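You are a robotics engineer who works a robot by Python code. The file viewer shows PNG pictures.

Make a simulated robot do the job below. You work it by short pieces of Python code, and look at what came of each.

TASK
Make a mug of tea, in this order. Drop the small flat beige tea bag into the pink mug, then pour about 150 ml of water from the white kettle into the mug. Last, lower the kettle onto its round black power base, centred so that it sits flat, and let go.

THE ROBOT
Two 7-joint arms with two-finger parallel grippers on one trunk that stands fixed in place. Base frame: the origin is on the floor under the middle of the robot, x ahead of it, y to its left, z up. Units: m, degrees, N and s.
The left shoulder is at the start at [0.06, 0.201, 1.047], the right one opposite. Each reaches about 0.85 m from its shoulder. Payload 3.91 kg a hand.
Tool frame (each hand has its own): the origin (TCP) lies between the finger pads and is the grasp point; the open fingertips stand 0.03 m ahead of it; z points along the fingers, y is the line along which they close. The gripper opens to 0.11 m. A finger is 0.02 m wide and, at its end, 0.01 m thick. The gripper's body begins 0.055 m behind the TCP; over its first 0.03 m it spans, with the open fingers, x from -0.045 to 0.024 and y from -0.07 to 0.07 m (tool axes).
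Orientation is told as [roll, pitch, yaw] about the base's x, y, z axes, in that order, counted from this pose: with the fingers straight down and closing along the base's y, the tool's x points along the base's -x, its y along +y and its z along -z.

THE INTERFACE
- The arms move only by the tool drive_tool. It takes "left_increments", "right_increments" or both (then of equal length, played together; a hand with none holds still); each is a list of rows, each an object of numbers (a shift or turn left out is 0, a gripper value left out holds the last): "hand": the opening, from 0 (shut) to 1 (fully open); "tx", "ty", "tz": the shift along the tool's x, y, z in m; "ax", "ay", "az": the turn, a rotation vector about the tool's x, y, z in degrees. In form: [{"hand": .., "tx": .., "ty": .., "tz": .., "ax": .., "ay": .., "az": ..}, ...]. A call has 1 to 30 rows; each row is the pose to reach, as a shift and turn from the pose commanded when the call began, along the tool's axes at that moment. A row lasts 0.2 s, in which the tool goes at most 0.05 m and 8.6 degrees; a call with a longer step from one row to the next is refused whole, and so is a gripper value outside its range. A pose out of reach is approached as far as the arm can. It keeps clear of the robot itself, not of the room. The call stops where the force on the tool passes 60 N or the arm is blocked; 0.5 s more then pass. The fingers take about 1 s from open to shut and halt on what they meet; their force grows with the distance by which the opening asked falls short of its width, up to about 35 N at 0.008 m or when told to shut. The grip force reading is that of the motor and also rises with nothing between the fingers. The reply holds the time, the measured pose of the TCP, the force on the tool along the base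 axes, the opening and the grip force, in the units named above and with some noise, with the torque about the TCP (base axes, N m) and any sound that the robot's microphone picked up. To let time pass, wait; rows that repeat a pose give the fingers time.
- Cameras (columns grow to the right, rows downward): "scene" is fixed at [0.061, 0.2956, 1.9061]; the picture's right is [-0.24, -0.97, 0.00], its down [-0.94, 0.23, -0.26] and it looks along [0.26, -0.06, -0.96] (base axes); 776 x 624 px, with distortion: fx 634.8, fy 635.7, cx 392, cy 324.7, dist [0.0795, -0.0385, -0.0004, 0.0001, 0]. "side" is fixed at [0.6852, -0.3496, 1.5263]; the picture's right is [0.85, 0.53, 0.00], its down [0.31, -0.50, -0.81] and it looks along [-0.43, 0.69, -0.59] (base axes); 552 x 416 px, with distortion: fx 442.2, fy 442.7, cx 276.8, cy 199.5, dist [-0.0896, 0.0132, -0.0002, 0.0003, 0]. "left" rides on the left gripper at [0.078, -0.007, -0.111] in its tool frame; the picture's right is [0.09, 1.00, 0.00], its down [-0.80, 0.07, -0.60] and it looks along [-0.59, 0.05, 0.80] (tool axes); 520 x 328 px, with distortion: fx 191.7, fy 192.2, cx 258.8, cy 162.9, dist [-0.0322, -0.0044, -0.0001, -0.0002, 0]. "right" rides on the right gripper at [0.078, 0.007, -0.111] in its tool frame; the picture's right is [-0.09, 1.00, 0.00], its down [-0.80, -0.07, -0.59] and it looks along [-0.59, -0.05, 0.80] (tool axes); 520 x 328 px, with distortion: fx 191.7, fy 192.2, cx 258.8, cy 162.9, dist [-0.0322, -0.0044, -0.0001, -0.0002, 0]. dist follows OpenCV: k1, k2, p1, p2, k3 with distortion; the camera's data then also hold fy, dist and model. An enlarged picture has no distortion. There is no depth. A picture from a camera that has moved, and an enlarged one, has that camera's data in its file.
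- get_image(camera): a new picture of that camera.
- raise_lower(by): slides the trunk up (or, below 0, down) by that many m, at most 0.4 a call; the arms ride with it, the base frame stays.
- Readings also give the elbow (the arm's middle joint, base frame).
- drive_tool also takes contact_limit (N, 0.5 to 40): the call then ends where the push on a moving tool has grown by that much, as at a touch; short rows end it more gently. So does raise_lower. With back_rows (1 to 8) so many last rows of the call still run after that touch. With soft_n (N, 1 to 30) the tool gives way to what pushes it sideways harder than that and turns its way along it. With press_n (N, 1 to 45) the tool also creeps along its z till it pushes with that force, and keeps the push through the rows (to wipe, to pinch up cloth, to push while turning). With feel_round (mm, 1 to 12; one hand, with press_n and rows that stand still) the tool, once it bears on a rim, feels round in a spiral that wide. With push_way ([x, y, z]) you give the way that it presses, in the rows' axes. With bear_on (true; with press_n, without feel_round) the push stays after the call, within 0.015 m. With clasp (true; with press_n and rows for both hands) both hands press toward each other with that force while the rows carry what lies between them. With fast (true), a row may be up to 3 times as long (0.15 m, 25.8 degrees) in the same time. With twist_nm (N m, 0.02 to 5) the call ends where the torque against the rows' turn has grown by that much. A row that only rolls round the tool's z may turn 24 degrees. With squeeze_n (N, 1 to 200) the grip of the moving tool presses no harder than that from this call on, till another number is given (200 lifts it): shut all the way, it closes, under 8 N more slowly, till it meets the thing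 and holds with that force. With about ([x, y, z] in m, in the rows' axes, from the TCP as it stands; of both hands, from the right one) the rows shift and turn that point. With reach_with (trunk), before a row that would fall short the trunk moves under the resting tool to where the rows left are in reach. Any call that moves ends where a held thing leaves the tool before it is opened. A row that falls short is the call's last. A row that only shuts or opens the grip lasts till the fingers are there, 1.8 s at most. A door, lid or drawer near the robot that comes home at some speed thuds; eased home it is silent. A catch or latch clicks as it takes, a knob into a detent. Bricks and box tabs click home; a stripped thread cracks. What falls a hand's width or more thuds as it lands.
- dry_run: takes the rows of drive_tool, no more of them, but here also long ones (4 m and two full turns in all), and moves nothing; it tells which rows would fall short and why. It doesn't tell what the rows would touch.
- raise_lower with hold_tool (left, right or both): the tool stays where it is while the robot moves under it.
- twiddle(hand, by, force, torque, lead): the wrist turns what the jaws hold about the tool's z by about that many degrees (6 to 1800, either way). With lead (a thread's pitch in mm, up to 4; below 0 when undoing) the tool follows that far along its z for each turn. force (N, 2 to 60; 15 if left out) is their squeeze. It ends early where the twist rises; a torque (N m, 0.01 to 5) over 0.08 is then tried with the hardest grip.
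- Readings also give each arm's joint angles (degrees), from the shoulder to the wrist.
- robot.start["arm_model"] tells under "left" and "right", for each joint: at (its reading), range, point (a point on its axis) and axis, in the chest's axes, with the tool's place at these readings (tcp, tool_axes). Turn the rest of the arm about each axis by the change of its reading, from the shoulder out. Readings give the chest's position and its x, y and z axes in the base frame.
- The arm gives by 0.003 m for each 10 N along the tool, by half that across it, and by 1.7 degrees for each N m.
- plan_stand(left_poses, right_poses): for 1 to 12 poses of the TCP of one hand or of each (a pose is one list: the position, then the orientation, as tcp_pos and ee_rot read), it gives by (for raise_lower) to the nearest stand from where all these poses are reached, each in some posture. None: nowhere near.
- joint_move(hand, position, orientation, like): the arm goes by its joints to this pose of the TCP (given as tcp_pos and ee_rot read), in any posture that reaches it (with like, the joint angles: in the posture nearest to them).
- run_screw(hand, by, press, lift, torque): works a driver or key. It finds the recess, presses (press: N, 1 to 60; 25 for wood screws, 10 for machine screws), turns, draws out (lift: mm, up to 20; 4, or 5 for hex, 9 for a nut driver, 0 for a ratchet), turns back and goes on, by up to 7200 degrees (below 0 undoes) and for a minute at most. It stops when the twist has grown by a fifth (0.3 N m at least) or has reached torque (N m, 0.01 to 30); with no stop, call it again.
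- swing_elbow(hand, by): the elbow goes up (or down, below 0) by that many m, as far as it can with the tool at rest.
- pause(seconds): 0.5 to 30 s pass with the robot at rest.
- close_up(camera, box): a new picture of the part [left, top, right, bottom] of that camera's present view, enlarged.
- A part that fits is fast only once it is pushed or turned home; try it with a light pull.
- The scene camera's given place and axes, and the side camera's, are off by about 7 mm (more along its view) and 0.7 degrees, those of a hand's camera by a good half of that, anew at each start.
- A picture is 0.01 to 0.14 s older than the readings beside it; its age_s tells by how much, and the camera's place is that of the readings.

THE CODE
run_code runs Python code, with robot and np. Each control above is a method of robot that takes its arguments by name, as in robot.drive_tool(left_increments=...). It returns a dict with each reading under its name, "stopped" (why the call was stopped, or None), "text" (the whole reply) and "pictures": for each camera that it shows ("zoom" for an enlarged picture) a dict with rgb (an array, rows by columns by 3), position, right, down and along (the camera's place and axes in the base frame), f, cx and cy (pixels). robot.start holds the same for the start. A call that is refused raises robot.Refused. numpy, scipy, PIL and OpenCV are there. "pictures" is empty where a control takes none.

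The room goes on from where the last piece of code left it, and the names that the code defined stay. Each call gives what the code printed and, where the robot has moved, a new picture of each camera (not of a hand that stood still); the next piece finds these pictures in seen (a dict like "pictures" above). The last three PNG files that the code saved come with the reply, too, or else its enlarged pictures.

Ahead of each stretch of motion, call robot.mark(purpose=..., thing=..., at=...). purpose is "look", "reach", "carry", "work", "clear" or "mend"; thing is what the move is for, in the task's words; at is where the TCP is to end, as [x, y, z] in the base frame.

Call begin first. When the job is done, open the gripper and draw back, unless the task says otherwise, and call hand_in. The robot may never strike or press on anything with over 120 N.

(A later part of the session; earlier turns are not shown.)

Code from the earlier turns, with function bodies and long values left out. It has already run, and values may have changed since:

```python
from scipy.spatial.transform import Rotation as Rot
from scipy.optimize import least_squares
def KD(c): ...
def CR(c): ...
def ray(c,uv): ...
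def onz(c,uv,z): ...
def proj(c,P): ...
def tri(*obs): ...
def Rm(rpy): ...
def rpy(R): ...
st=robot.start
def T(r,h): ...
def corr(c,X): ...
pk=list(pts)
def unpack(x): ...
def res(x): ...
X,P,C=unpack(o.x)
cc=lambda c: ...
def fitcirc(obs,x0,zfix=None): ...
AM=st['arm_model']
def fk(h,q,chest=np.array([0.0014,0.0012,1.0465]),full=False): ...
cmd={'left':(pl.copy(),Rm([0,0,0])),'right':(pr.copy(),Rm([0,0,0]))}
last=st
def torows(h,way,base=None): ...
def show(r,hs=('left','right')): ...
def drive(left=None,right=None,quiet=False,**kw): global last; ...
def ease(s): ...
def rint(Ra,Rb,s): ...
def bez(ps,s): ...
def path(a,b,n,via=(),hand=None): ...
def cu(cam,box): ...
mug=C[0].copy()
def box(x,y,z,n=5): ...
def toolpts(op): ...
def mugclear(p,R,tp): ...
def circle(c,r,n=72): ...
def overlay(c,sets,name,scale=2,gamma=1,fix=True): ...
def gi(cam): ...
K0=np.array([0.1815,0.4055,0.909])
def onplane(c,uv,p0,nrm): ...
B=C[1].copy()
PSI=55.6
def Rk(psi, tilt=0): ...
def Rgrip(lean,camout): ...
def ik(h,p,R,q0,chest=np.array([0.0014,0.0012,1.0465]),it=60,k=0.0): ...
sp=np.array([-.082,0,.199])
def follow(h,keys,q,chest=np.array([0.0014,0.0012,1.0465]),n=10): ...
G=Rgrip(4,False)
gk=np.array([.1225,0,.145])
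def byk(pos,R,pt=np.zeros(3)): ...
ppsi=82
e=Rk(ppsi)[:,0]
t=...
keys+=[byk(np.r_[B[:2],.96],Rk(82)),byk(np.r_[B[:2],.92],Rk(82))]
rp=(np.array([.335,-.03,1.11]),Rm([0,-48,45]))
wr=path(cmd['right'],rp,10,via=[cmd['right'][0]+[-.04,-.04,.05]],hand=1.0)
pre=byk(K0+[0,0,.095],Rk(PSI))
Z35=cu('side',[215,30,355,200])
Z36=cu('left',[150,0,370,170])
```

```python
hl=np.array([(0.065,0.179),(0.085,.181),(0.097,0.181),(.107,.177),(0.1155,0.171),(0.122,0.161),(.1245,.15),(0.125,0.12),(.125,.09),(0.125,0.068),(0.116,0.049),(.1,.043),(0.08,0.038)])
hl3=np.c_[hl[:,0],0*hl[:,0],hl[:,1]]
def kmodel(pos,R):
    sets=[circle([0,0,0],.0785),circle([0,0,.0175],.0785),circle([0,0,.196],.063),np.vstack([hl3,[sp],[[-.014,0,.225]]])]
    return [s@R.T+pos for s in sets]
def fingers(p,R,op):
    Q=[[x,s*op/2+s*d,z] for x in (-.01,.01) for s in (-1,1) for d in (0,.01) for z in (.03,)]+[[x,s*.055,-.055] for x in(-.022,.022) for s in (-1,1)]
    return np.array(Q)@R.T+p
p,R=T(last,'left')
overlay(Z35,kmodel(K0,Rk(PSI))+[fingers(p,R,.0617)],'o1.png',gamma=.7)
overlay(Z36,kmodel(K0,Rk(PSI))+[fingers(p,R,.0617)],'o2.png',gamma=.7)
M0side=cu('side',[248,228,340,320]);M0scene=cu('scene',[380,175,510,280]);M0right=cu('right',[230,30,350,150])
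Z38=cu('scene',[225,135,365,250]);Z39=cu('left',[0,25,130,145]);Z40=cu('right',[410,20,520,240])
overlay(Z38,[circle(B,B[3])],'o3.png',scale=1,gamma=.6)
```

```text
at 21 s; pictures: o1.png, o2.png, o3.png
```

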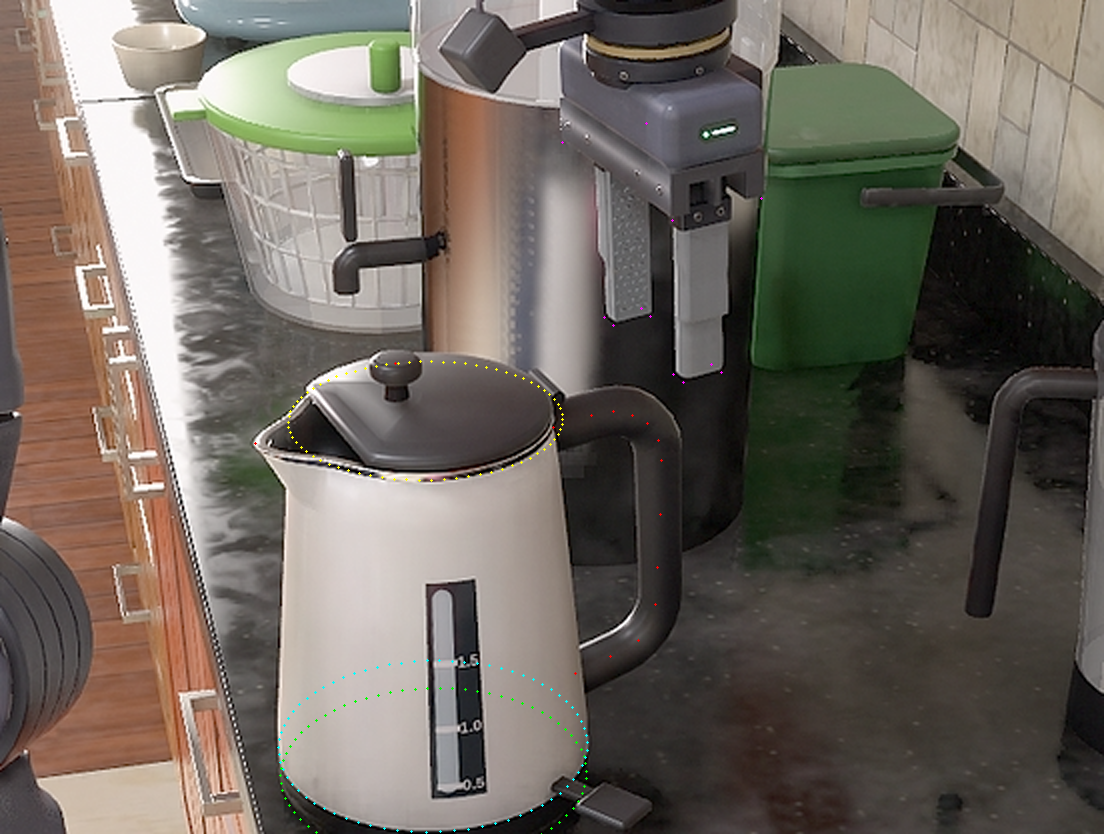

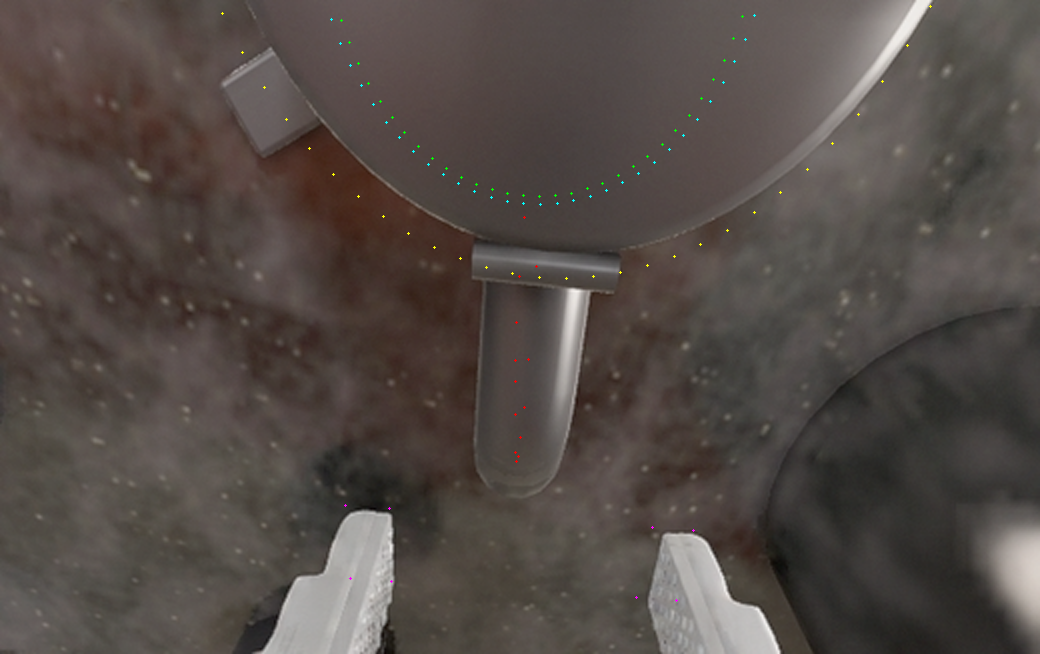

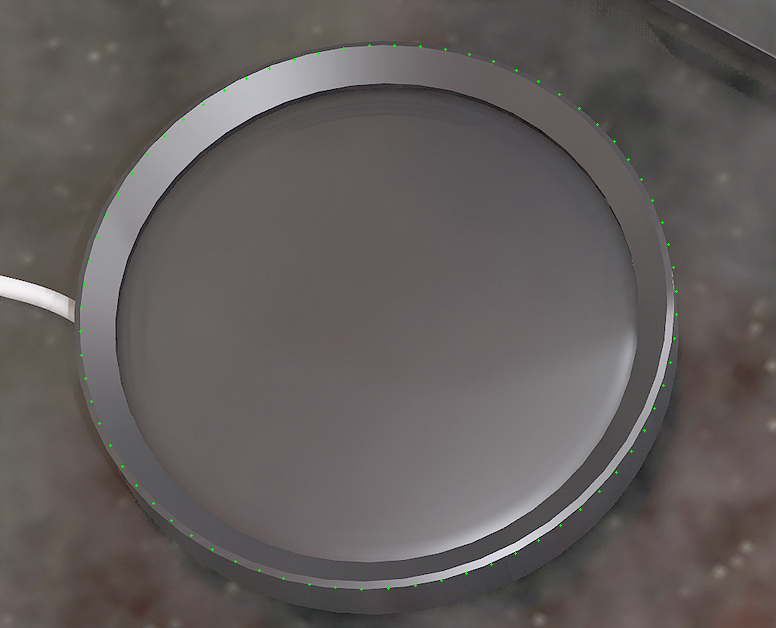

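```python
cmd['left']=(cmd['left'][0]+np.array([-.0017,-.0021,.0006]),cmd['left'][1])
gp=byk(K0,Rk(PSI))
r=drive(left=path(cmd['left'],gp,8))
p,R=T(last,'left')
Z41=cu('side',[245,70,355,175]);Z42=cu('left',[130,30,390,220]);Z43=cu('right',[410,100,520,200])
```

```text
t 23.1 stopped None chest [0.0016, 0.0007, 1.0462]
left [0.2513, 0.5072, 1.0541] [0.4, -3.9, 55.6] F [0.5, -1.0, -0.6] T [-0.02, -0.01, 0.03] open 0.0617 grip 0.1 q [25.2, -6.7, -20.2, 103.0, -18.7, 65.8, 14.6] elb [0.0251, 0.2981, 1.3691]
  | left joints allow a turn about the tool's z of: [190.0, -160.0]
at 23 s; pictures: scene, left, side, 070_zoom.png, 071_zoom.png, 072_zoom.png
```

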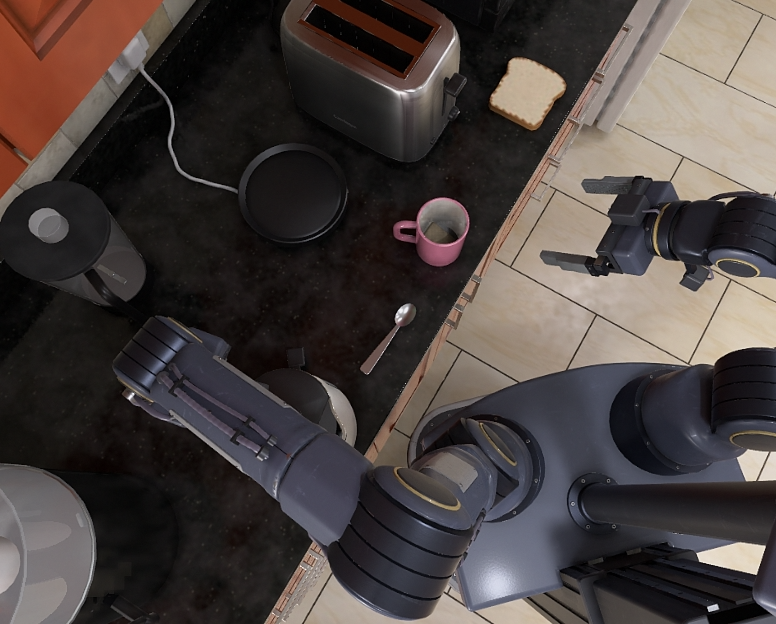

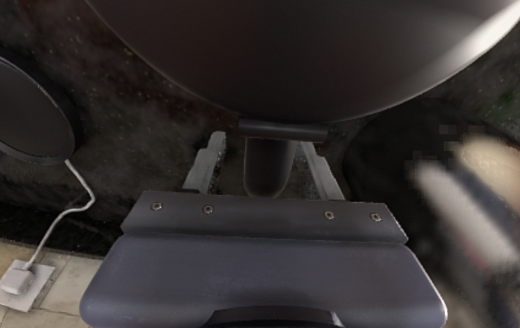

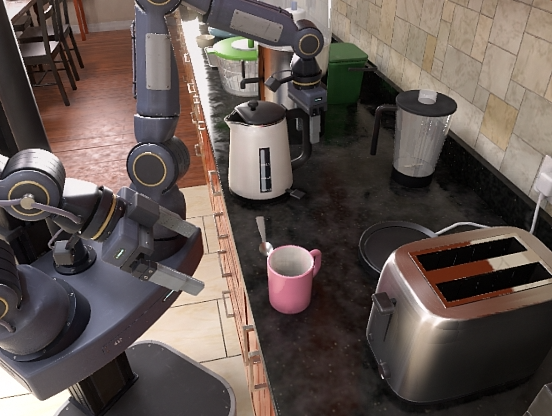

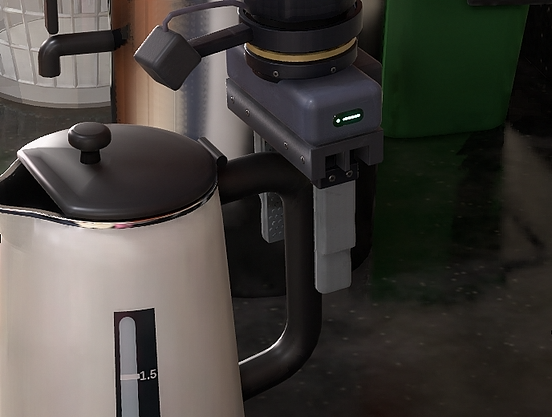

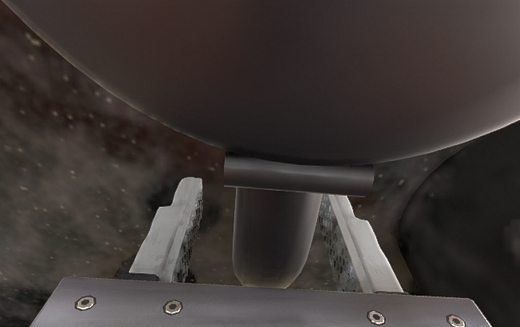

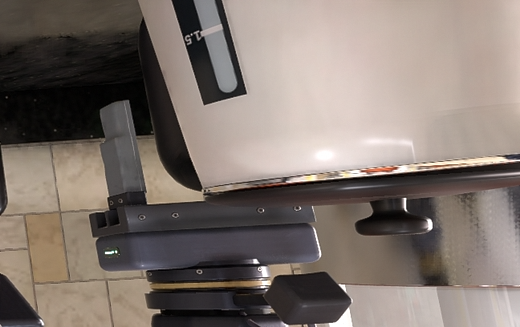

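```python
r=drive(left=[(*gp,0.0)],squeeze_n=200)
pg,Rgm=T(r,'left')
L0=cu('left',[130,30,390,220]);Z44=cu('side',[205,85,345,210])
```

```text
t 24.1 stopped None chest [0.0017, 0.0005, 1.0462]
left [0.2508, 0.5067, 1.0538] [-0.2, -4.0, 55.5] F [1.1, -2.2, 0.4] T [-0.02, -0.02, 0.02] open 0.024 grip 34.9 q [25.2, -6.9, -20.4, 103.1, -18.3, 65.5, 14.2] elb [0.0225, 0.2978, 1.3647]
  | left joints allow a turn about the tool's z of: [190.0, -160.0]
at 24 s; pictures: scene, left, side, 075_zoom.png, 076_zoom.png
```

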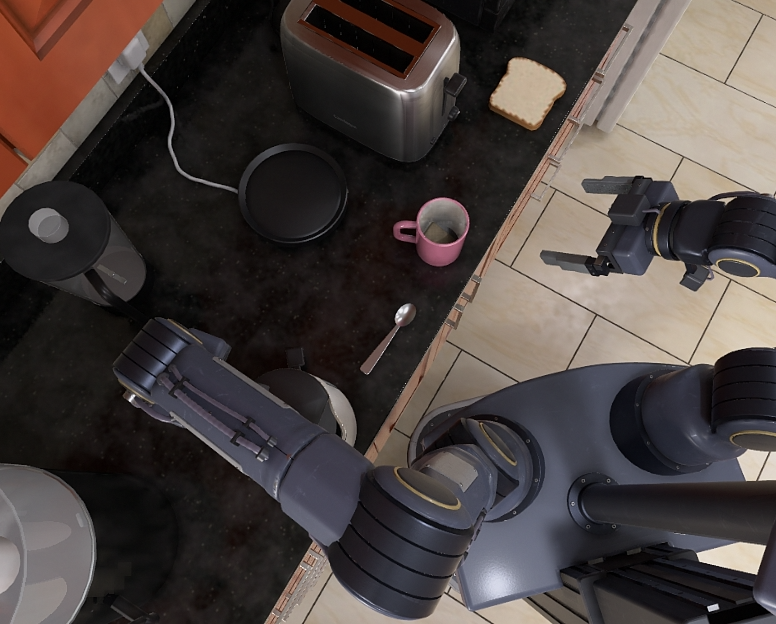

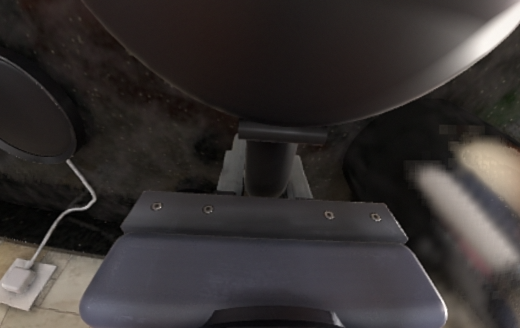

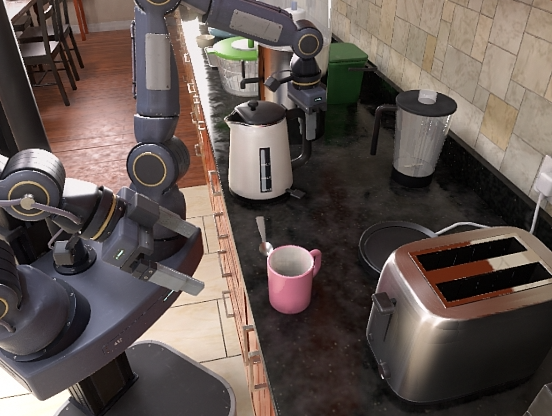

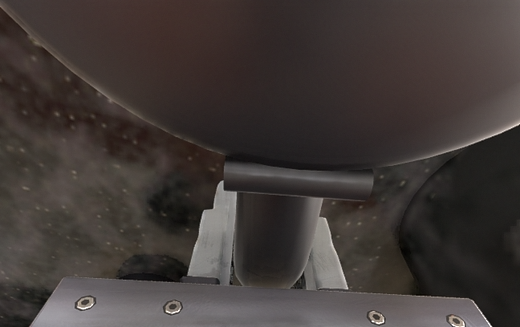

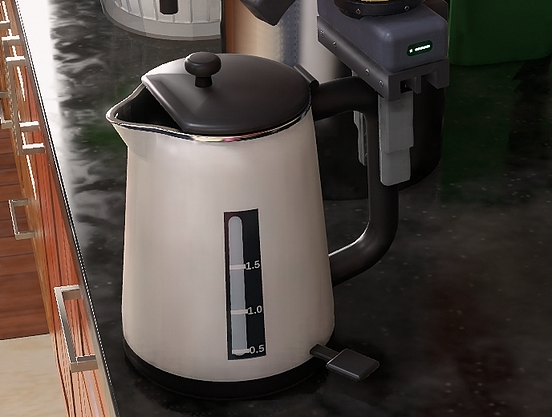

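```python
robot.mark(purpose='carry',thing='white kettle',at=[0.46,0.38,1.13])
up=(gp[0]+np.array([.012,.004,.045]),Rk(PSI,-2.5)@G)
w=[(bez([gp[0],gp[0]+[0,0,.03],up[0]],ease(i/8)),rint(gp[1],up[1],min(1,ease(i/8)*3))) for i in range(1,9)]
r=drive(left=w)
L1=cu('left',[130,30,390,220]);Z45=cu('side',[205,65,355,210]);Z46=cu('right',[390,10,520,190])
```

```text
t 26.0 stopped None chest [0.0018, 0.0017, 1.0475]
left [0.2617, 0.5111, 1.0995] [-0.1, -1.8, 55.7] F [-0.9, -0.3, -9.5] T [0.17, -0.1, 0.0] open 0.024 grip 34.8 q [24.0, -6.0, -18.8, 93.8, -17.2, 76.6, 14.4] elb [0.0284, 0.3032, 1.3685]
  | left joints allow a turn about the tool's z of: [190.0, -160.0]
at 26 s; pictures: scene, left, side, 079_zoom.png, 080_zoom.png, 081_zoom.png
```

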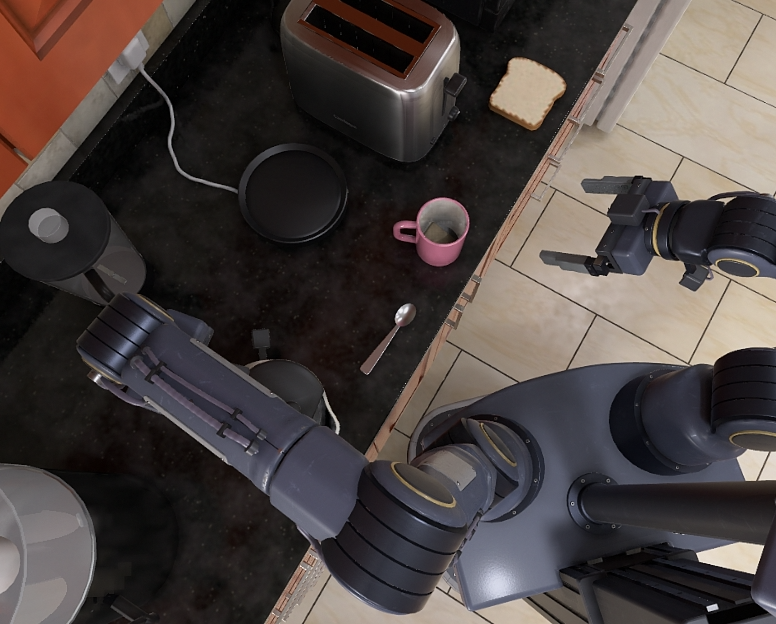

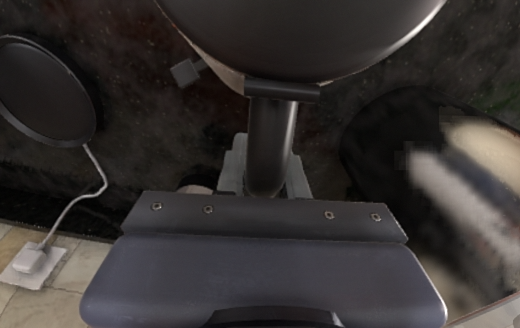

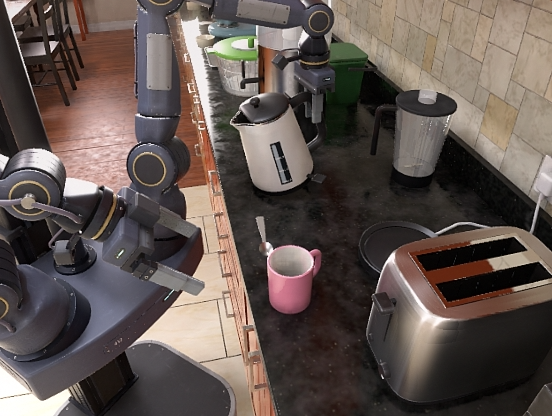

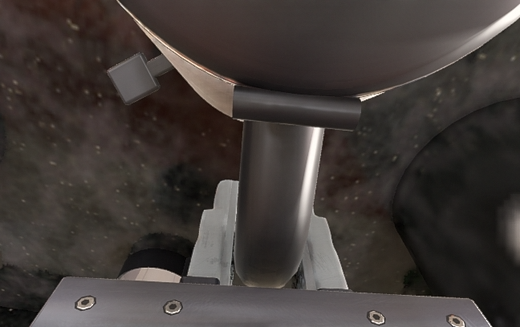

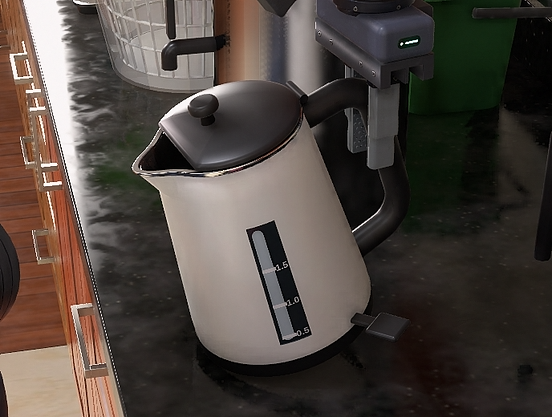

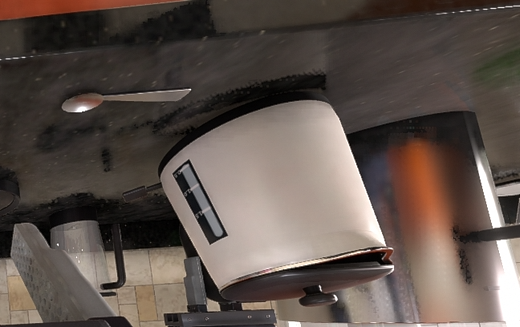

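```python
e0=Rk(PSI)[:,0];n0=Rk(PSI)[:,1]
def tok(p): return Rk(PSI).T@(p-K0)
def oncone(c,uv):
    o,d=ray(cc(c),uv)
    for t in np.arange(.1,1.3,.0002):
        q=tok(o+d*t)
        if 0<q[2]<.2 and np.hypot(q[0],q[1])<.0785-(q[2]-.0175)*(.0785-.061)/(.196-.0175): return q
KF={'spout':tok(onplane(cc(Z44),(106,114),K0,n0)),'knob':tok(onplane(cc(Z44),(202,64),K0,n0)),
'sw':tok(P[pk.index('sw')]),'sws':tok(P[pk.index('sws')]),'hinge':tok(P[pk.index('hingeA')]),
'gTL':oncone(Z44,(224,212)),'gTR':oncone(Z44,(258,210)),'gBL':oncone(Z44,(227,361)),'gBR':oncone(Z44,(266,359))}
print(KF)
def fitk(obs,x0):
    def RR(x): return (Rot.from_euler('z',x[3],degrees=True)*Rot.from_euler('x',x[5],degrees=True)*Rot.from_euler('y',-x[4],degrees=True)).as_matrix()
    def f(x):
        return np.concatenate([proj(cc(c),x[:3]+RR(x)@KF[k])[0]-uv for c,d in obs for k,uv in d.items()]+[[(x[3]-x0[3])*2,(x[5]-x0[5])*2]])
    o=least_squares(f,x0,x_scale=[.01]*3+[3]*3);print('fit',o.x,np.round(o.fun,1));return o.x[:3],RR(o.x)
kp,kR=fitk([(Z45,{'spout':(132,167),'knob':(203,105),'sw':(401,328),'sws':(355,318),'hinge':(304,99),'gTL':(246,230),'gTR':(274,220),'gBL':(282,346),'gBR':(313,333)}),
 (Z46,{'spout':(392,258),'knob':(318,300),'sw':(124,196),'gBL':(190,158),'gBR':(172,174),'gTL':(227,235),'gTR':(210,243)})],[*K0,PSI,16,0])
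low=circle([0,0,0],.0785)@kR.T+kp;print(low[low[:,2].argmin()])
p,R=T(last,'left');print('tcp in kettle',kR.T@(p-kp), 'tip',kR.T@(p+R[:,2]*.03-kp))
print('tcp from edge',(p-low[low[:,2].argmin()])@e0)
Z47=cu('side',[280,70,350,160]);Z48=cu('side',[225,90,300,150]);Z49=cu('side',[250,135,330,205])
```

```text
{'spout': array([-0.0819, -0.    ,  0.2003]), 'knob': array([-0.014 , -0.    ,  0.2229]), 'sw': array([ 0.0624, -0.1097,  0.0248]), 'sws': array([ 0.0379, -0.0686,  0.0245]), 'hinge': array([ 0.0621, -0.0137,  0.2002]), 'gTL': array([-0.0252, -0.0608,  0.1459]), 'gTR': array([-0.0031, -0.0658,  0.1449]), 'gBL': array([-0.0296, -0.0708,  0.0343]), 'gBR': array([-0.0027, -0.0769,  0.0322])}
fit [ 0.218   0.4541  0.9293 55.0531 15.3496  0.5211] [-1.4 -1.4 -0.9 -0.9  1.3  1.  -2.2 -1.4  0.6 -2.6 -0.6 -2.5 -0.  -0.7 -2.6 -1.4 -0.9  3.1 -5.5 -6.7  0.3 -0.7 -0.4  3.  -0.5 -0.3 -0.4 -2.4  1.6
  0.5 -0.   1.  -1.1  1. ]
[0.1745 0.3921 0.9086]
tcp in kettle [ 0.1142 -0.0016  0.1451] tip [ 0.1072 -0.0019  0.1159]
tcp from edge 0.14741668211285786
at 26 s; pictures: 083_zoom.png, 084_zoom.png, 085_zoom.png
```

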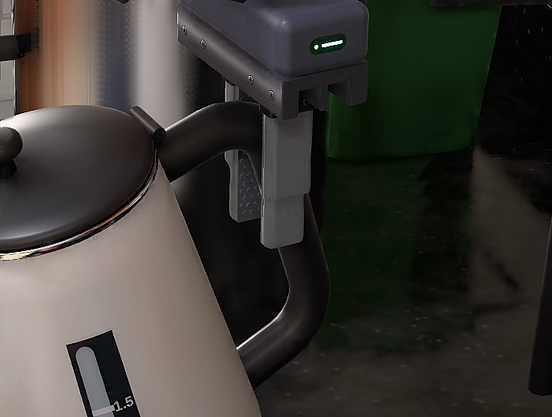

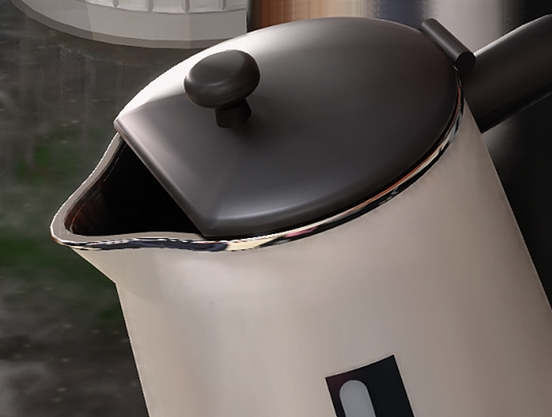

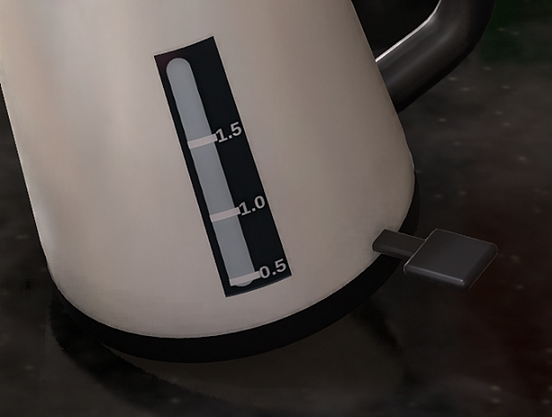

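```python
r=robot.pause(seconds=1.0);show(r);last=r
L2=cu('left',[130,30,390,220])
Z50=cu('scene',[530,160,680,290]);Z51=cu('side',[110,190,220,305]);Z52=cu('scene',[0,420,240,624])
```

```text
t 27.0 stopped None chest [0.0018, 0.0017, 1.0475]
left [0.2617, 0.5112, 1.0995] [-0.1, -1.7, 55.8] F [0.0, 0.5, -8.4] T [0.18, -0.13, 0.0] open 0.0239 grip 35.0 q [24.0, -5.9, -18.8, 93.7, -17.2, 76.6, 14.3] elb [0.0284, 0.3032, 1.3685]
right [0.3341, -0.0304, 1.111] [0.1, -48.0, 44.9] F [0.4, -0.1, -0.5] T [0.01, -0.01, -0.02] open 0.1101 grip 0.1 q [-59.9, -10.2, -19.9, 131.5, -26.4, 24.7, 9.1] elb [0.0288, -0.3635, 1.3447]
at 27 s; pictures: scene, side, 088_zoom.png, 089_zoom.png, 090_zoom.png
```

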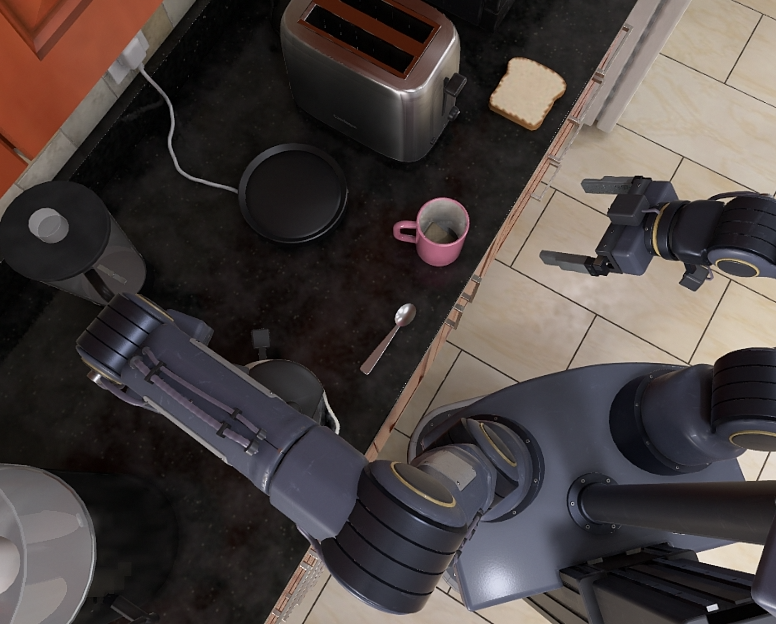

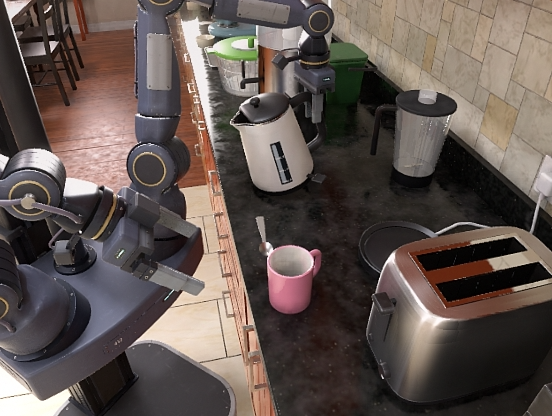

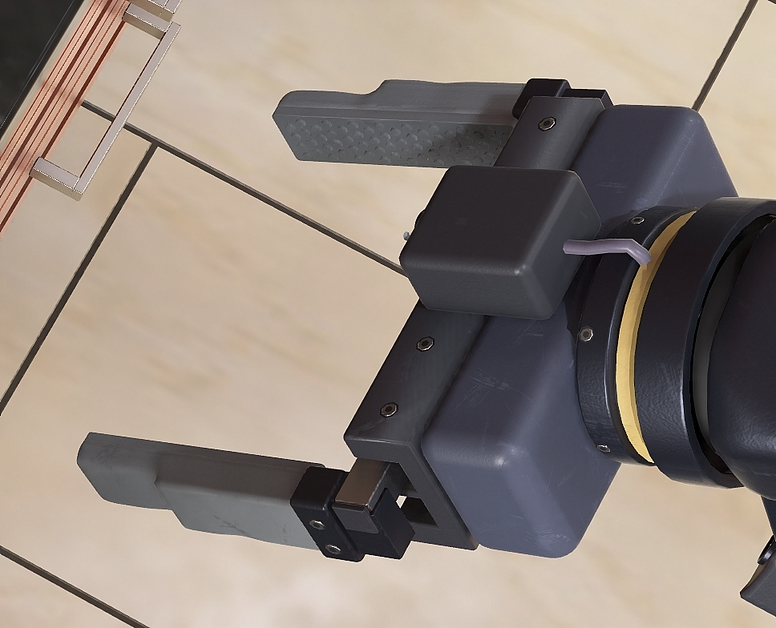

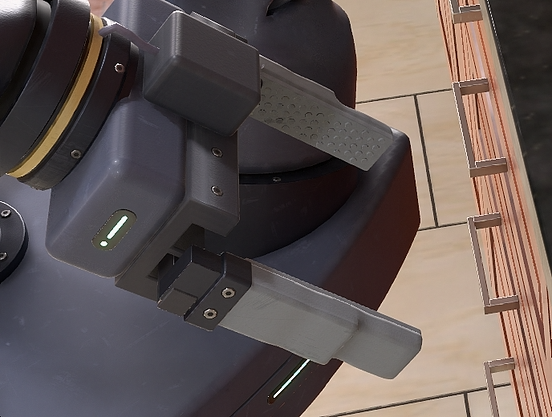

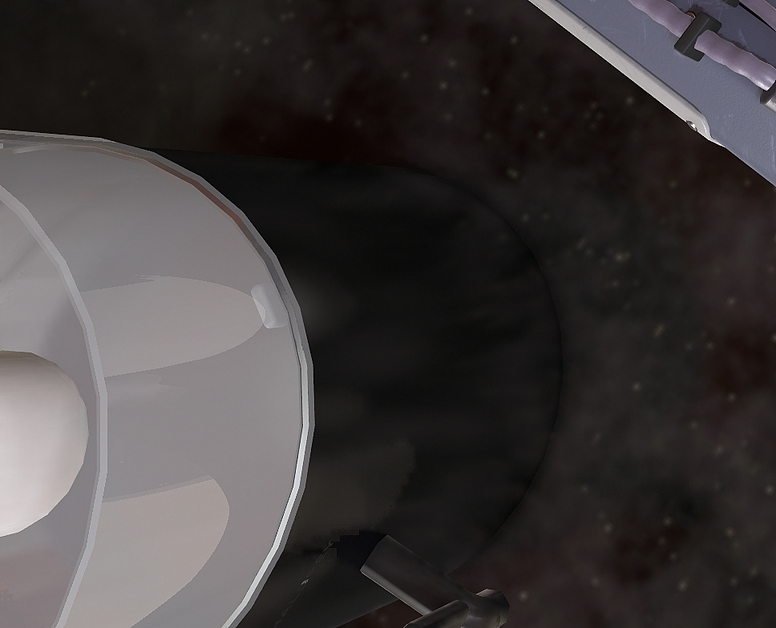

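```python
print('urn',fitcirc([(cc(Z52),[(400,166),(490,205),(545,280),(562,370),(545,465),(490,538)])],[0,.7,.909,.1],.909))
edge=np.array([0.1745,0.3921,0.909])
def Gs(camout,kap=5):
    k=np.radians(kap);x=np.array([np.cos(k),0,-np.sin(k)])*(1 if camout else -1);z=np.array([0,1.,0])
    return np.c_[x,np.cross(z,x),z]
gs=np.array([.091,-.010,.112])
for camout in (True,False):
  for psi2 in (55,35):
    G2=Gs(camout);print('camout',camout,'psi',psi2)
    def bys(pos,R,pt=np.zeros(3),off=np.zeros(3)): return (np.array(pos)+R@(gs+off-pt),R@G2)
    K1=edge+Rk(psi2)[:,0]*.0785
    keys=[('up',byk(K1+[0,0,.1],Rk(psi2))),('pre',bys(K1,Rk(psi2),off=np.array([0,-.05,0]))),('in',bys(K1,Rk(psi2))),('lift',bys(K1+[0,0,.05],Rk(psi2))),
      ('mid',bys([.40,.30,1.04],Rk(-30)))]
    ppsi=-75;e=Rk(ppsi)[:,0]
    for t,zz,bk in ((0,1.2,.06),(30,1.10,.04),(45,1.07,.02),(60,1.04,.02),(75,1.04,.02),(0,1.2,.06)):
        keys.append((f'tilt{t}',bys(np.r_[mug[:2],zz]+e*bk,Rk(ppsi,t),sp)))
    keys.append(('base',bys(np.r_[B[:2],.93],Rk(-110))))
    follow('left',keys,last['left_joint angles'],n=15)
```

```text
urn (array([0.0927, 0.7185, 0.909 , 0.1011]), array([ 0.0002, -0.    , -0.0006, -0.0004,  0.0017, -0.0009,  0.    ]))
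camout True psi 55
up       [ 25   1 -20  76 -14  85   9] 0.0 elb [0.07 0.32 1.36] wr [0.28 0.55 1.36] tcp [0.29 0.56 1.15]
pre      [ -16  104 -113   89    9   76  171] 0.128 elb [0.38 0.09 1.  ] wr [0.49 0.38 1.02] tcp [0.32 0.5  1.02]
in       [ -13  104 -113   95   10   68  170] 0.0 elb [0.38 0.1  1.  ] wr [0.45 0.41 1.02] tcp [0.28 0.53 1.02]
lift     [ -14   99 -117   95    6   67  166] 0.0 elb [0.38 0.11 1.03] wr [0.45 0.41 1.07] tcp [0.28 0.53 1.07]
mid      [ -77  101 -110  114   12   23  147] 0.0 elb [ 0.13 -0.12  1.09] wr [0.37 0.07 1.15] tcp [0.47 0.25 1.15]
tilt0    [-106  107  -94   99   19   22  150] 0.0 elb [-0.03 -0.12  1.06] wr [ 0.28 -0.15  1.11] tcp [ 0.48 -0.1   1.11]
tilt30   [-105  111  -98   99   32   24  170] 0.0 elb [-0.02 -0.13  1.04] wr [ 0.28 -0.15  1.11] tcp [ 0.48 -0.1   1.11]
tilt45   [-106  110 -101  105   43   22  171] 0.0 elb [-0.03 -0.12  1.04] wr [ 0.27 -0.12  1.13] tcp [ 0.47 -0.07  1.13]
tilt60   [-106  111 -106  108   57   23  171] 0.0 elb [-0.03 -0.12  1.04] wr [ 0.26 -0.1   1.15] tcp [ 0.46 -0.05  1.15]
tilt75   [-106  106 -110  112   64   22  171] 0.0 elb [-0.03 -0.12  1.07] wr [ 0.26 -0.07  1.18] tcp [ 0.45 -0.02  1.18]
tilt0    [-105  113 -101   99   38   26  135] 0.0 elb [-0.02 -0.13  1.03] wr [ 0.28 -0.15  1.11] tcp [ 0.48 -0.1   1.11]
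base     [ -34   64  -82  125  -30 -101  134] 0.0 elb [0.31 0.09 1.24] wr [0.33 0.33 1.04] tcp [0.53 0.26 1.04]
camout True psi 35
up       [ 19   2 -14  78 -16  85   0] 0.0 elb [0.07 0.32 1.36] wr [0.33 0.5  1.36] tcp [0.34 0.51 1.15]
pre      [ -34  110 -109  101    9   62  171] 0.167 elb [ 0.32 -0.01  1.  ] wr [0.47 0.27 1.02] tcp [0.35 0.44 1.02]
in       [ -29  108 -109  106    9   53  171] 0.0 elb [0.34 0.02 1.  ] wr [0.44 0.31 1.02] tcp [0.32 0.48 1.02]
lift     [ -31  103 -114  106    6   53  166] 0.0 elb [0.34 0.02 1.03] wr [0.44 0.31 1.07] tcp [0.32 0.48 1.07]
mid      [ -78  100 -109  114    7   23  151] 0.0 elb [ 0.13 -0.12  1.1 ] wr [0.37 0.07 1.15] tcp [0.47 0.25 1.15]
tilt0    [-106  105  -93   99   14   22  154] 0.0 elb [-0.03 -0.12  1.07] wr [ 0.28 -0.15  1.11] tcp [ 0.48 -0.1   1.11]
tilt30   [-105  110  -98   99   31   24  171] 0.0 elb [-0.02 -0.13  1.04] wr [ 0.28 -0.15  1.11] tcp [ 0.48 -0.1   1.11]
tilt45   [-106  110 -101  105   43   22  171] 0.0 elb [-0.03 -0.12  1.04] wr [ 0.27 -0.12  1.13] tcp [ 0.47 -0.07  1.13]
tilt60   [-106  111 -106  108   57   23  171] 0.0 elb [-0.03 -0.12  1.04] wr [ 0.26 -0.1   1.15] tcp [ 0.46 -0.05  1.15]
tilt75   [-106  106 -110  112   64   22  171] 0.0 elb [-0.03 -0.12  1.07] wr [ 0.26 -0.07  1.18] tcp [ 0.45 -0.02  1.18]
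tilt0    [-105  113 -101   99   38   26  135] 0.0 elb [-0.02 -0.13  1.03] wr [ 0.28 -0.15  1.11] tcp [ 0.48 -0.1   1.11]
base     [ -34   64  -82  125  -30 -101  134] 0.0 elb [0.31 0.09 1.24] wr [0.33 0.33 1.04] tcp [0.53 0.26 1.04]
camout False psi 55
up       [ 25   1 -20  76 -14  85   9] 0.0 elb [0.07 0.32 1.36] wr [0.28 0.55 1.36] tcp [0.29 0.56 1.15]
pre      [  8  45 -21  89 -66 113  51] 0.0 elb [0.3  0.32 1.26] wr [0.49 0.38 1.02] tcp [0.32 0.5  1.02]
in       [ 11  41 -23  95 -69 108  52] 0.0 elb [0.28 0.33 1.27] wr [0.45 0.41 1.02] tcp [0.28 0.53 1.02]
lift     [  9  35 -24  95 -72 111  46] 0.0 elb [0.25 0.32 1.3 ] wr [0.45 0.41 1.07] tcp [0.28 0.53 1.07]
mid      [ -28   28   -1  114 -104  101   36] 0.0 elb [0.2  0.23 1.35] wr [0.37 0.07 1.15] tcp [0.47 0.25 1.15]
tilt0    [ -49   52   13   99 -114   94   35] 0.0 elb [0.23 0.08 1.31] wr [ 0.28 -0.15  1.11] tcp [ 0.48 -0.1   1.11]
tilt30   [ -46   53   17   99 -116   96   64] 0.0 elb [0.25 0.09 1.31] wr [ 0.28 -0.15  1.11] tcp [ 0.48 -0.1   1.11]
tilt45   [ -43   47   19  105 -116   96   78] 0.0 elb [0.24 0.12 1.32] wr [ 0.27 -0.12  1.13] tcp [ 0.47 -0.07  1.13]
tilt60   [ -41   43   22  108 -116   96   92] 0.0 elb [0.23 0.15 1.33] wr [ 0.26 -0.1   1.15] tcp [ 0.46 -0.05  1.15]
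tilt75   [ -37   34   25  112 -115   94  102] 0.0 elb [0.21 0.19 1.35] wr [ 0.26 -0.07  1.18] tcp [ 0.45 -0.02  1.18]
tilt0    [ -48   52   14   99 -114   94   34] 0.0 elb [0.24 0.09 1.31] wr [ 0.28 -0.15  1.11] tcp [ 0.48 -0.1   1.11]
base     [  76  109  112  125 -132   42  -81] 0.035 elb [0.14 0.46 0.84] wr [0.33 0.33 1.04] tcp [0.53 0.26 1.04]
camout False psi 35
up       [ 19   2 -14  78 -16  85   0] 0.0 elb [0.07 0.32 1.36] wr [0.33 0.5  1.36] tcp [0.34 0.51 1.15]
pre      [  0  43 -15 101 -74 111  57] 0.0 elb [0.29 0.29 1.28] wr [0.47 0.27 1.02] tcp [0.35 0.44 1.02]
in       [  4  40 -17 106 -78 106  58] 0.0 elb [0.27 0.3  1.29] wr [0.44 0.31 1.02] tcp [0.32 0.48 1.02]
lift     [  1  32 -17 106 -80 109  51] 0.0 elb [0.24 0.3  1.31] wr [0.44 0.31 1.07] tcp [0.32 0.48 1.07]
mid      [ -27   28    1  114 -104  101   36] 0.0 elb [0.2  0.24 1.35] wr [0.37 0.07 1.15] tcp [0.47 0.25 1.15]
tilt0    [ -48   52   15   99 -115   95   34] 0.0 elb [0.24 0.09 1.31] wr [ 0.28 -0.15  1.11] tcp [ 0.48 -0.1   1.11]
tilt30   [ -45   53   18   99 -117   97   63] 0.0 elb [0.25 0.09 1.3 ] wr [ 0.28 -0.15  1.11] tcp [ 0.48 -0.1   1.11]
tilt45   [ -42   48   21  105 -117   97   77] 0.0 elb [0.24 0.12 1.32] wr [ 0.27 -0.12  1.13] tcp [ 0.47 -0.07  1.13]
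tilt60   [ -39   43   24  108 -117   97   91] 0.0 elb [0.24 0.15 1.33] wr [ 0.26 -0.1   1.15] tcp [ 0.46 -0.05  1.15]
tilt75   [ -36   35   27  112 -116   95  102] 0.0 elb [0.22 0.19 1.35] wr [ 0.26 -0.07  1.18] tcp [ 0.45 -0.02  1.18]
tilt0    [ -47   52   15   99 -115   95   34] 0.0 elb [0.24 0.09 1.31] wr [ 0.28 -0.15  1.11] tcp [ 0.48 -0.1   1.11]
base     [  76  109  112  125 -132   42  -81] 0.035 elb [0.14 0.46 0.84] wr [0.33 0.33 1.04] tcp [0.53 0.26 1.04]
at 27 s; pictures: none, as the robot has not moved
```

```python
def bys(pos,R,pt=np.zeros(3),off=np.zeros(3)): return (np.array(pos)+R@(gs+off-pt),R@G2)
def seq(K1,psi2,mid,ppsi=-72,bpsi=-95):
    keys=[('pre',bys(K1,Rk(psi2),off=np.array([0,-.05,0]))),('in',bys(K1,Rk(psi2))),('lift',bys(K1+[0,0,.08],Rk(psi2))),('mid',bys(mid[0],Rk(mid[1])))]
    e=Rk(ppsi)[:,0]
    for t,zz,bk in ((0,1.23,.06),(30,1.10,.04),(45,1.07,.02),(60,1.04,.02),(75,1.04,.02),(0,1.23,.04)):
        keys.append((f'tilt{t}',bys(np.r_[mug[:2],zz]+e*bk,Rk(ppsi,t),sp)))
    keys.append(('over',bys([.43,.2,1.04],Rk(-80))))
    keys.append(('over2',bys(np.r_[B[:2],1.02],Rk(bpsi))))
    keys.append(('base',bys(np.r_[B[:2],.922],Rk(bpsi))))
    keys.append(('out',bys(np.r_[B[:2],.922],Rk(bpsi),off=np.array([0,-.06,0]))))
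    return keys
G2=Gs(False);K1=edge+Rk(55)[:,0]*.0785
keys=[('up',byk(K1+[0,0,.1],Rk(55)))]+seq(K1,55,([.35,.22,1.04],-8))
print(robot.dry_run(left_increments=torows('left',[k[1] for k in keys]))['text'])
follow('left',keys,last['left_joint angles'],n=15)
for co in (True,False):
    G2=Gs(co);K1=np.array([.27,.40,.909])
    keys=seq(K1,-30,([.38,.2,1.04],-50),bpsi=-100)
    print(co,robot.dry_run(right_increments=torows('right',[k[1] for k in keys]))['text'])
    follow('right',keys,last['right_joint angles'],n=15)
```

```text
left hand would fall short: row 6, 7, 8, 9, 10, 11, 12, 13 (row 6: the arm would meet the other arm; short by 0.255 m and 62.0 degrees; another posture of the arm reaches the last pose; with reach_with the robot looks for a place from which the rows are in reach)
up       [ 25   1 -20  76 -14  85   9] 0.0 elb [0.07 0.32 1.36] wr [0.28 0.55 1.36] tcp [0.29 0.56 1.15]
pre      [  8  45 -21  89 -66 113  51] 0.0 elb [0.3  0.32 1.26] wr [0.49 0.38 1.02] tcp [0.32 0.5  1.02]
in       [ 11  41 -23  95 -69 108  52] 0.0 elb [0.28 0.33 1.27] wr [0.45 0.41 1.02] tcp [0.28 0.53 1.02]
lift     [  7  31 -24  94 -74 113  42] 0.0 elb [0.23 0.32 1.31] wr [0.45 0.41 1.1 ] tcp [0.28 0.53 1.1 ]
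mid      [-46  40 -17 100 -79 112  36] 0.0 elb [0.21 0.14 1.34] wr [ 0.41 -0.01  1.15] tcp [0.44 0.2  1.15]
tilt0    [ -60   50   -2   95 -105   85   32] 0.0 elb [0.19 0.07 1.33] wr [ 0.29 -0.16  1.14] tcp [ 0.49 -0.1   1.14]
tilt30   [ -57   53    0   96 -106   87   66] 0.0 elb [0.2  0.06 1.32] wr [ 0.29 -0.16  1.11] tcp [ 0.49 -0.1   1.11]
tilt45   [ -56   47    1  102 -107   87   81] 0.0 elb [0.2  0.09 1.33] wr [ 0.28 -0.13  1.13] tcp [ 0.48 -0.07  1.13]
tilt60   [ -55   42    2  106 -108   88   95] 0.0 elb [0.19 0.11 1.35] wr [ 0.28 -0.11  1.15] tcp [ 0.47 -0.05  1.15]
tilt75   [ -54   34    3  110 -108   87  105] 0.0 elb [0.17 0.16 1.36] wr [ 0.27 -0.08  1.18] tcp [ 0.46 -0.02  1.18]
tilt0    [ -59   47   -2   99 -105   85   34] 0.0 elb [0.19 0.08 1.34] wr [ 0.29 -0.14  1.14] tcp [ 0.48 -0.08  1.14]
over     [ -50   14   -8  137 -126   74   44] 0.0 elb [0.11 0.25 1.38] wr [0.23 0.07 1.15] tcp [0.44 0.11 1.15]
over2    [  71   55   93  124 -163   47   -3] 0.0 elb [0.15 0.51 1.14] wr [0.35 0.27 1.13] tcp [0.55 0.25 1.13]
base     [  67  117  111  126 -163   56  -67] 0.002 elb [0.18 0.41 0.81] wr [0.35 0.27 1.04] tcp [0.55 0.25 1.03]
out      [  75  117  109  137 -161   59  -65] 0.002 elb [0.14 0.42 0.8 ] wr [0.29 0.28 1.03] tcp [0.49 0.26 1.03]
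True right hand would fall short: row 1, 2, 3, 4 (row 1: joint 5 at its end (1 is at the shoulder); short by 0.071 m and 20.0 degrees; another posture of the arm reaches the last pose; with reach_with the robot looks for a place from which the rows are in reach)
pre      [-101   75  -42  112 -163   62  123] 0.04 elb [-0.    0.07  1.24] wr [0.19 0.14 1.01] tcp [0.32 0.3  1.02]
in       [ -99   78  -43  101 -163   55  124] 0.041 elb [0.01 0.08 1.22] wr [0.22 0.18 1.01] tcp [0.34 0.35 1.02]
lift     [ -26   67   55  100 -163   53   28] 0.053 elb [ 0.34 -0.12  1.22] wr [0.24 0.16 1.13] tcp [0.34 0.35 1.1 ]
mid      [   6   48   67  124 -159   59   26] 0.026 elb [ 0.31 -0.3   1.25] wr [ 0.27 -0.01  1.15] tcp [0.43 0.12 1.15]
tilt0    [  48   35   79  134 -163   54   32] 0.0 elb [ 0.19 -0.43  1.26] wr [ 0.29 -0.16  1.14] tcp [ 0.49 -0.1   1.14]
tilt30   [  50   70   92  136 -163   67  -32] 0.0 elb [ 0.26 -0.47  1.07] wr [ 0.29 -0.16  1.11] tcp [ 0.49 -0.1   1.11]
tilt45   [  42   61   90  135 -159   71  -40] 0.0 elb [ 0.28 -0.44  1.13] wr [ 0.28 -0.13  1.13] tcp [ 0.48 -0.07  1.13]
tilt60   [  36   53   87  134 -155   72  -48] 0.0 elb [ 0.28 -0.42  1.18] wr [ 0.28 -0.11  1.15] tcp [ 0.47 -0.05  1.15]
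tilt75   [  28   44   86  130 -146   72  -60] 0.0 elb [ 0.27 -0.39  1.24] wr [ 0.27 -0.08  1.18] tcp [ 0.46 -0.02  1.18]
tilt0    [  42   77  101  134 -157   76  -15] 0.0 elb [ 0.3  -0.44  1.04] wr [ 0.29 -0.14  1.14] tcp [ 0.48 -0.08  1.14]
over     [  -6   77   81  117 -163  109    1] 0.0 elb [ 0.39 -0.2   1.13] wr [0.23 0.07 1.15] tcp [0.44 0.11 1.15]
over2    [ -36   87   64   57 -163   99    5] 0.0 elb [ 0.33 -0.02  1.13] wr [0.34 0.29 1.13] tcp [0.54 0.25 1.13]
base     [ -34   94   57   59 -163  100   16] 0.0 elb [ 0.34 -0.02  1.09] wr [0.34 0.29 1.03] tcp [0.54 0.25 1.03]
out      [ -37   94   58   65 -162  109   17] 0.0 elb [ 0.33 -0.    1.09] wr [0.28 0.3  1.03] tcp [0.48 0.26 1.03]
False every row is in reach
pre      [ -9  99  69 112  -5 -64   4] 0.0 elb [ 0.39 -0.13  1.01] wr [0.22 0.12 1.02] tcp [0.32 0.3  1.02]
in       [-13 100  70 101  -5 -57   4] 0.0 elb [ 0.38 -0.11  1.02] wr [0.24 0.17 1.02] tcp [0.34 0.35 1.02]
lift     [-17  91  76 101   9 -57   0] 0.0 elb [ 0.38 -0.11  1.08] wr [0.24 0.17 1.1 ] tcp [0.34 0.35 1.1 ]
mid      [ 13  74  87 124  21 -70  -3] 0.0 elb [ 0.38 -0.3   1.11] wr [ 0.27 -0.01  1.15] tcp [0.43 0.12 1.15]
tilt0    [ 49  67  98 134  24 -67  -6] 0.0 elb [ 0.27 -0.47  1.09] wr [ 0.29 -0.16  1.14] tcp [ 0.49 -0.1   1.14]
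tilt30   [ 50  59  86 136  15 -64 -21] 0.0 elb [ 0.25 -0.47  1.13] wr [ 0.29 -0.16  1.11] tcp [ 0.49 -0.1   1.11]
tilt45   [ 42  51  84 135  20 -67 -29] 0.0 elb [ 0.26 -0.44  1.19] wr [ 0.28 -0.13  1.13] tcp [ 0.48 -0.07  1.13]
tilt60   [ 35  44  81 134  24 -68 -38] 0.0 elb [ 0.25 -0.41  1.23] wr [ 0.28 -0.11  1.15] tcp [ 0.47 -0.05  1.15]
tilt75   [ 26  35  79 130  35 -67 -51] 0.0 elb [ 0.23 -0.38  1.28] wr [ 0.27 -0.08  1.18] tcp [ 0.46 -0.02  1.18]
tilt0    [ 44  67  96 134  24 -71  -4] 0.0 elb [ 0.28 -0.45  1.1 ] wr [ 0.29 -0.14  1.14] tcp [ 0.48 -0.08  1.14]
over     [  -6   73   78  117   21 -108    5] 0.0 elb [ 0.38 -0.2   1.15] wr [0.23 0.07 1.15] tcp [0.44 0.11 1.15]
over2    [-35  88  67  57  14 -99   3] 0.0 elb [ 0.34 -0.02  1.12] wr [0.34 0.29 1.13] tcp [0.54 0.25 1.13]
base     [ -32   97   62   59   10 -101   12] 0.0 elb [ 0.34 -0.02  1.07] wr [0.34 0.29 1.03] tcp [0.54 0.25 1.03]
out      [ -35   97   63   65   11 -110   13] 0.0 elb [ 0.33 -0.    1.07] wr [0.28 0.3  1.03] tcp [0.48 0.26 1.03]
at 27 s; pictures: scene, side
```

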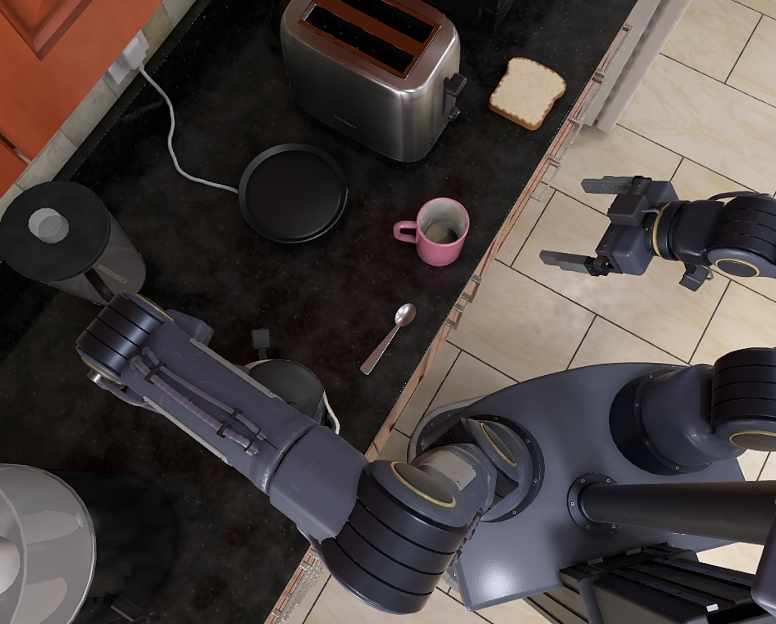

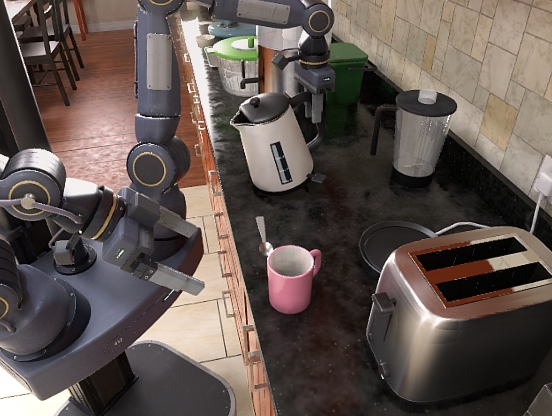

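```python
psiA,tiltA=55.5,15.35
ek=np.array([-.0785,0,0])
pc,Rc=cmd['left'];RA=Rk(psiA,tiltA)
hrel=(RA.T@(pc-edge),RA.T@Rc)
def onedge(E,psi,tilt): R=Rk(psi,tilt);return (E+R@hrel[0],R@hrel[1])
psiB=-22;n=28;E=edge.copy();w=[];dprev=0
for i in range(1,n+1):
    s=i/n;d=.047*ease(min(1,s/.42));psi=psiA+(psiB-psiA)*ease(np.clip((s-.18)/.82,0,1))
    E=E+Rk(psi)[:,0]*(d-dprev);dprev=d
    w.append(onedge(E,psi,tiltA))
EB=E.copy();print(EB,EB+Rk(psiB)[:,0]*.0785)
fin=onedge(EB,psiB,0)
d=robot.dry_run(left_increments=torows('left',w+[fin]))['text'];print(d)
assert d.startswith('every')
robot.mark(purpose='mend',thing='white kettle',at=list(map(float,fin[0])))
r=drive(left=w)
Z53=cu('side',[220,70,390,230]);Z54=cu('right',[340,10,520,190]);L3=cu('left',[130,30,390,220])
```

```text
[0.2029 0.4294 0.909 ] [0.2757 0.4    0.909 ]
every row is in reach
t 33.1 stopped None chest [0.0019, 0.0014, 1.0475]
left [0.3363, 0.3697, 1.0969] [-0.1, -1.4, -22.0] F [-0.4, 1.4, -6.4] T [0.27, 0.08, -0.18] open 0.0239 grip 34.9 q [9.4, -5.1, -4.9, 101.9, -19.5, 77.5, -33.3] elb [0.0303, 0.3133, 1.3661]
  | left joints allow a turn about the tool's z of: [140.0, -200.0]
at 33 s; pictures: scene, left, side, 098_zoom.png, 099_zoom.png, 100_zoom.png
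```

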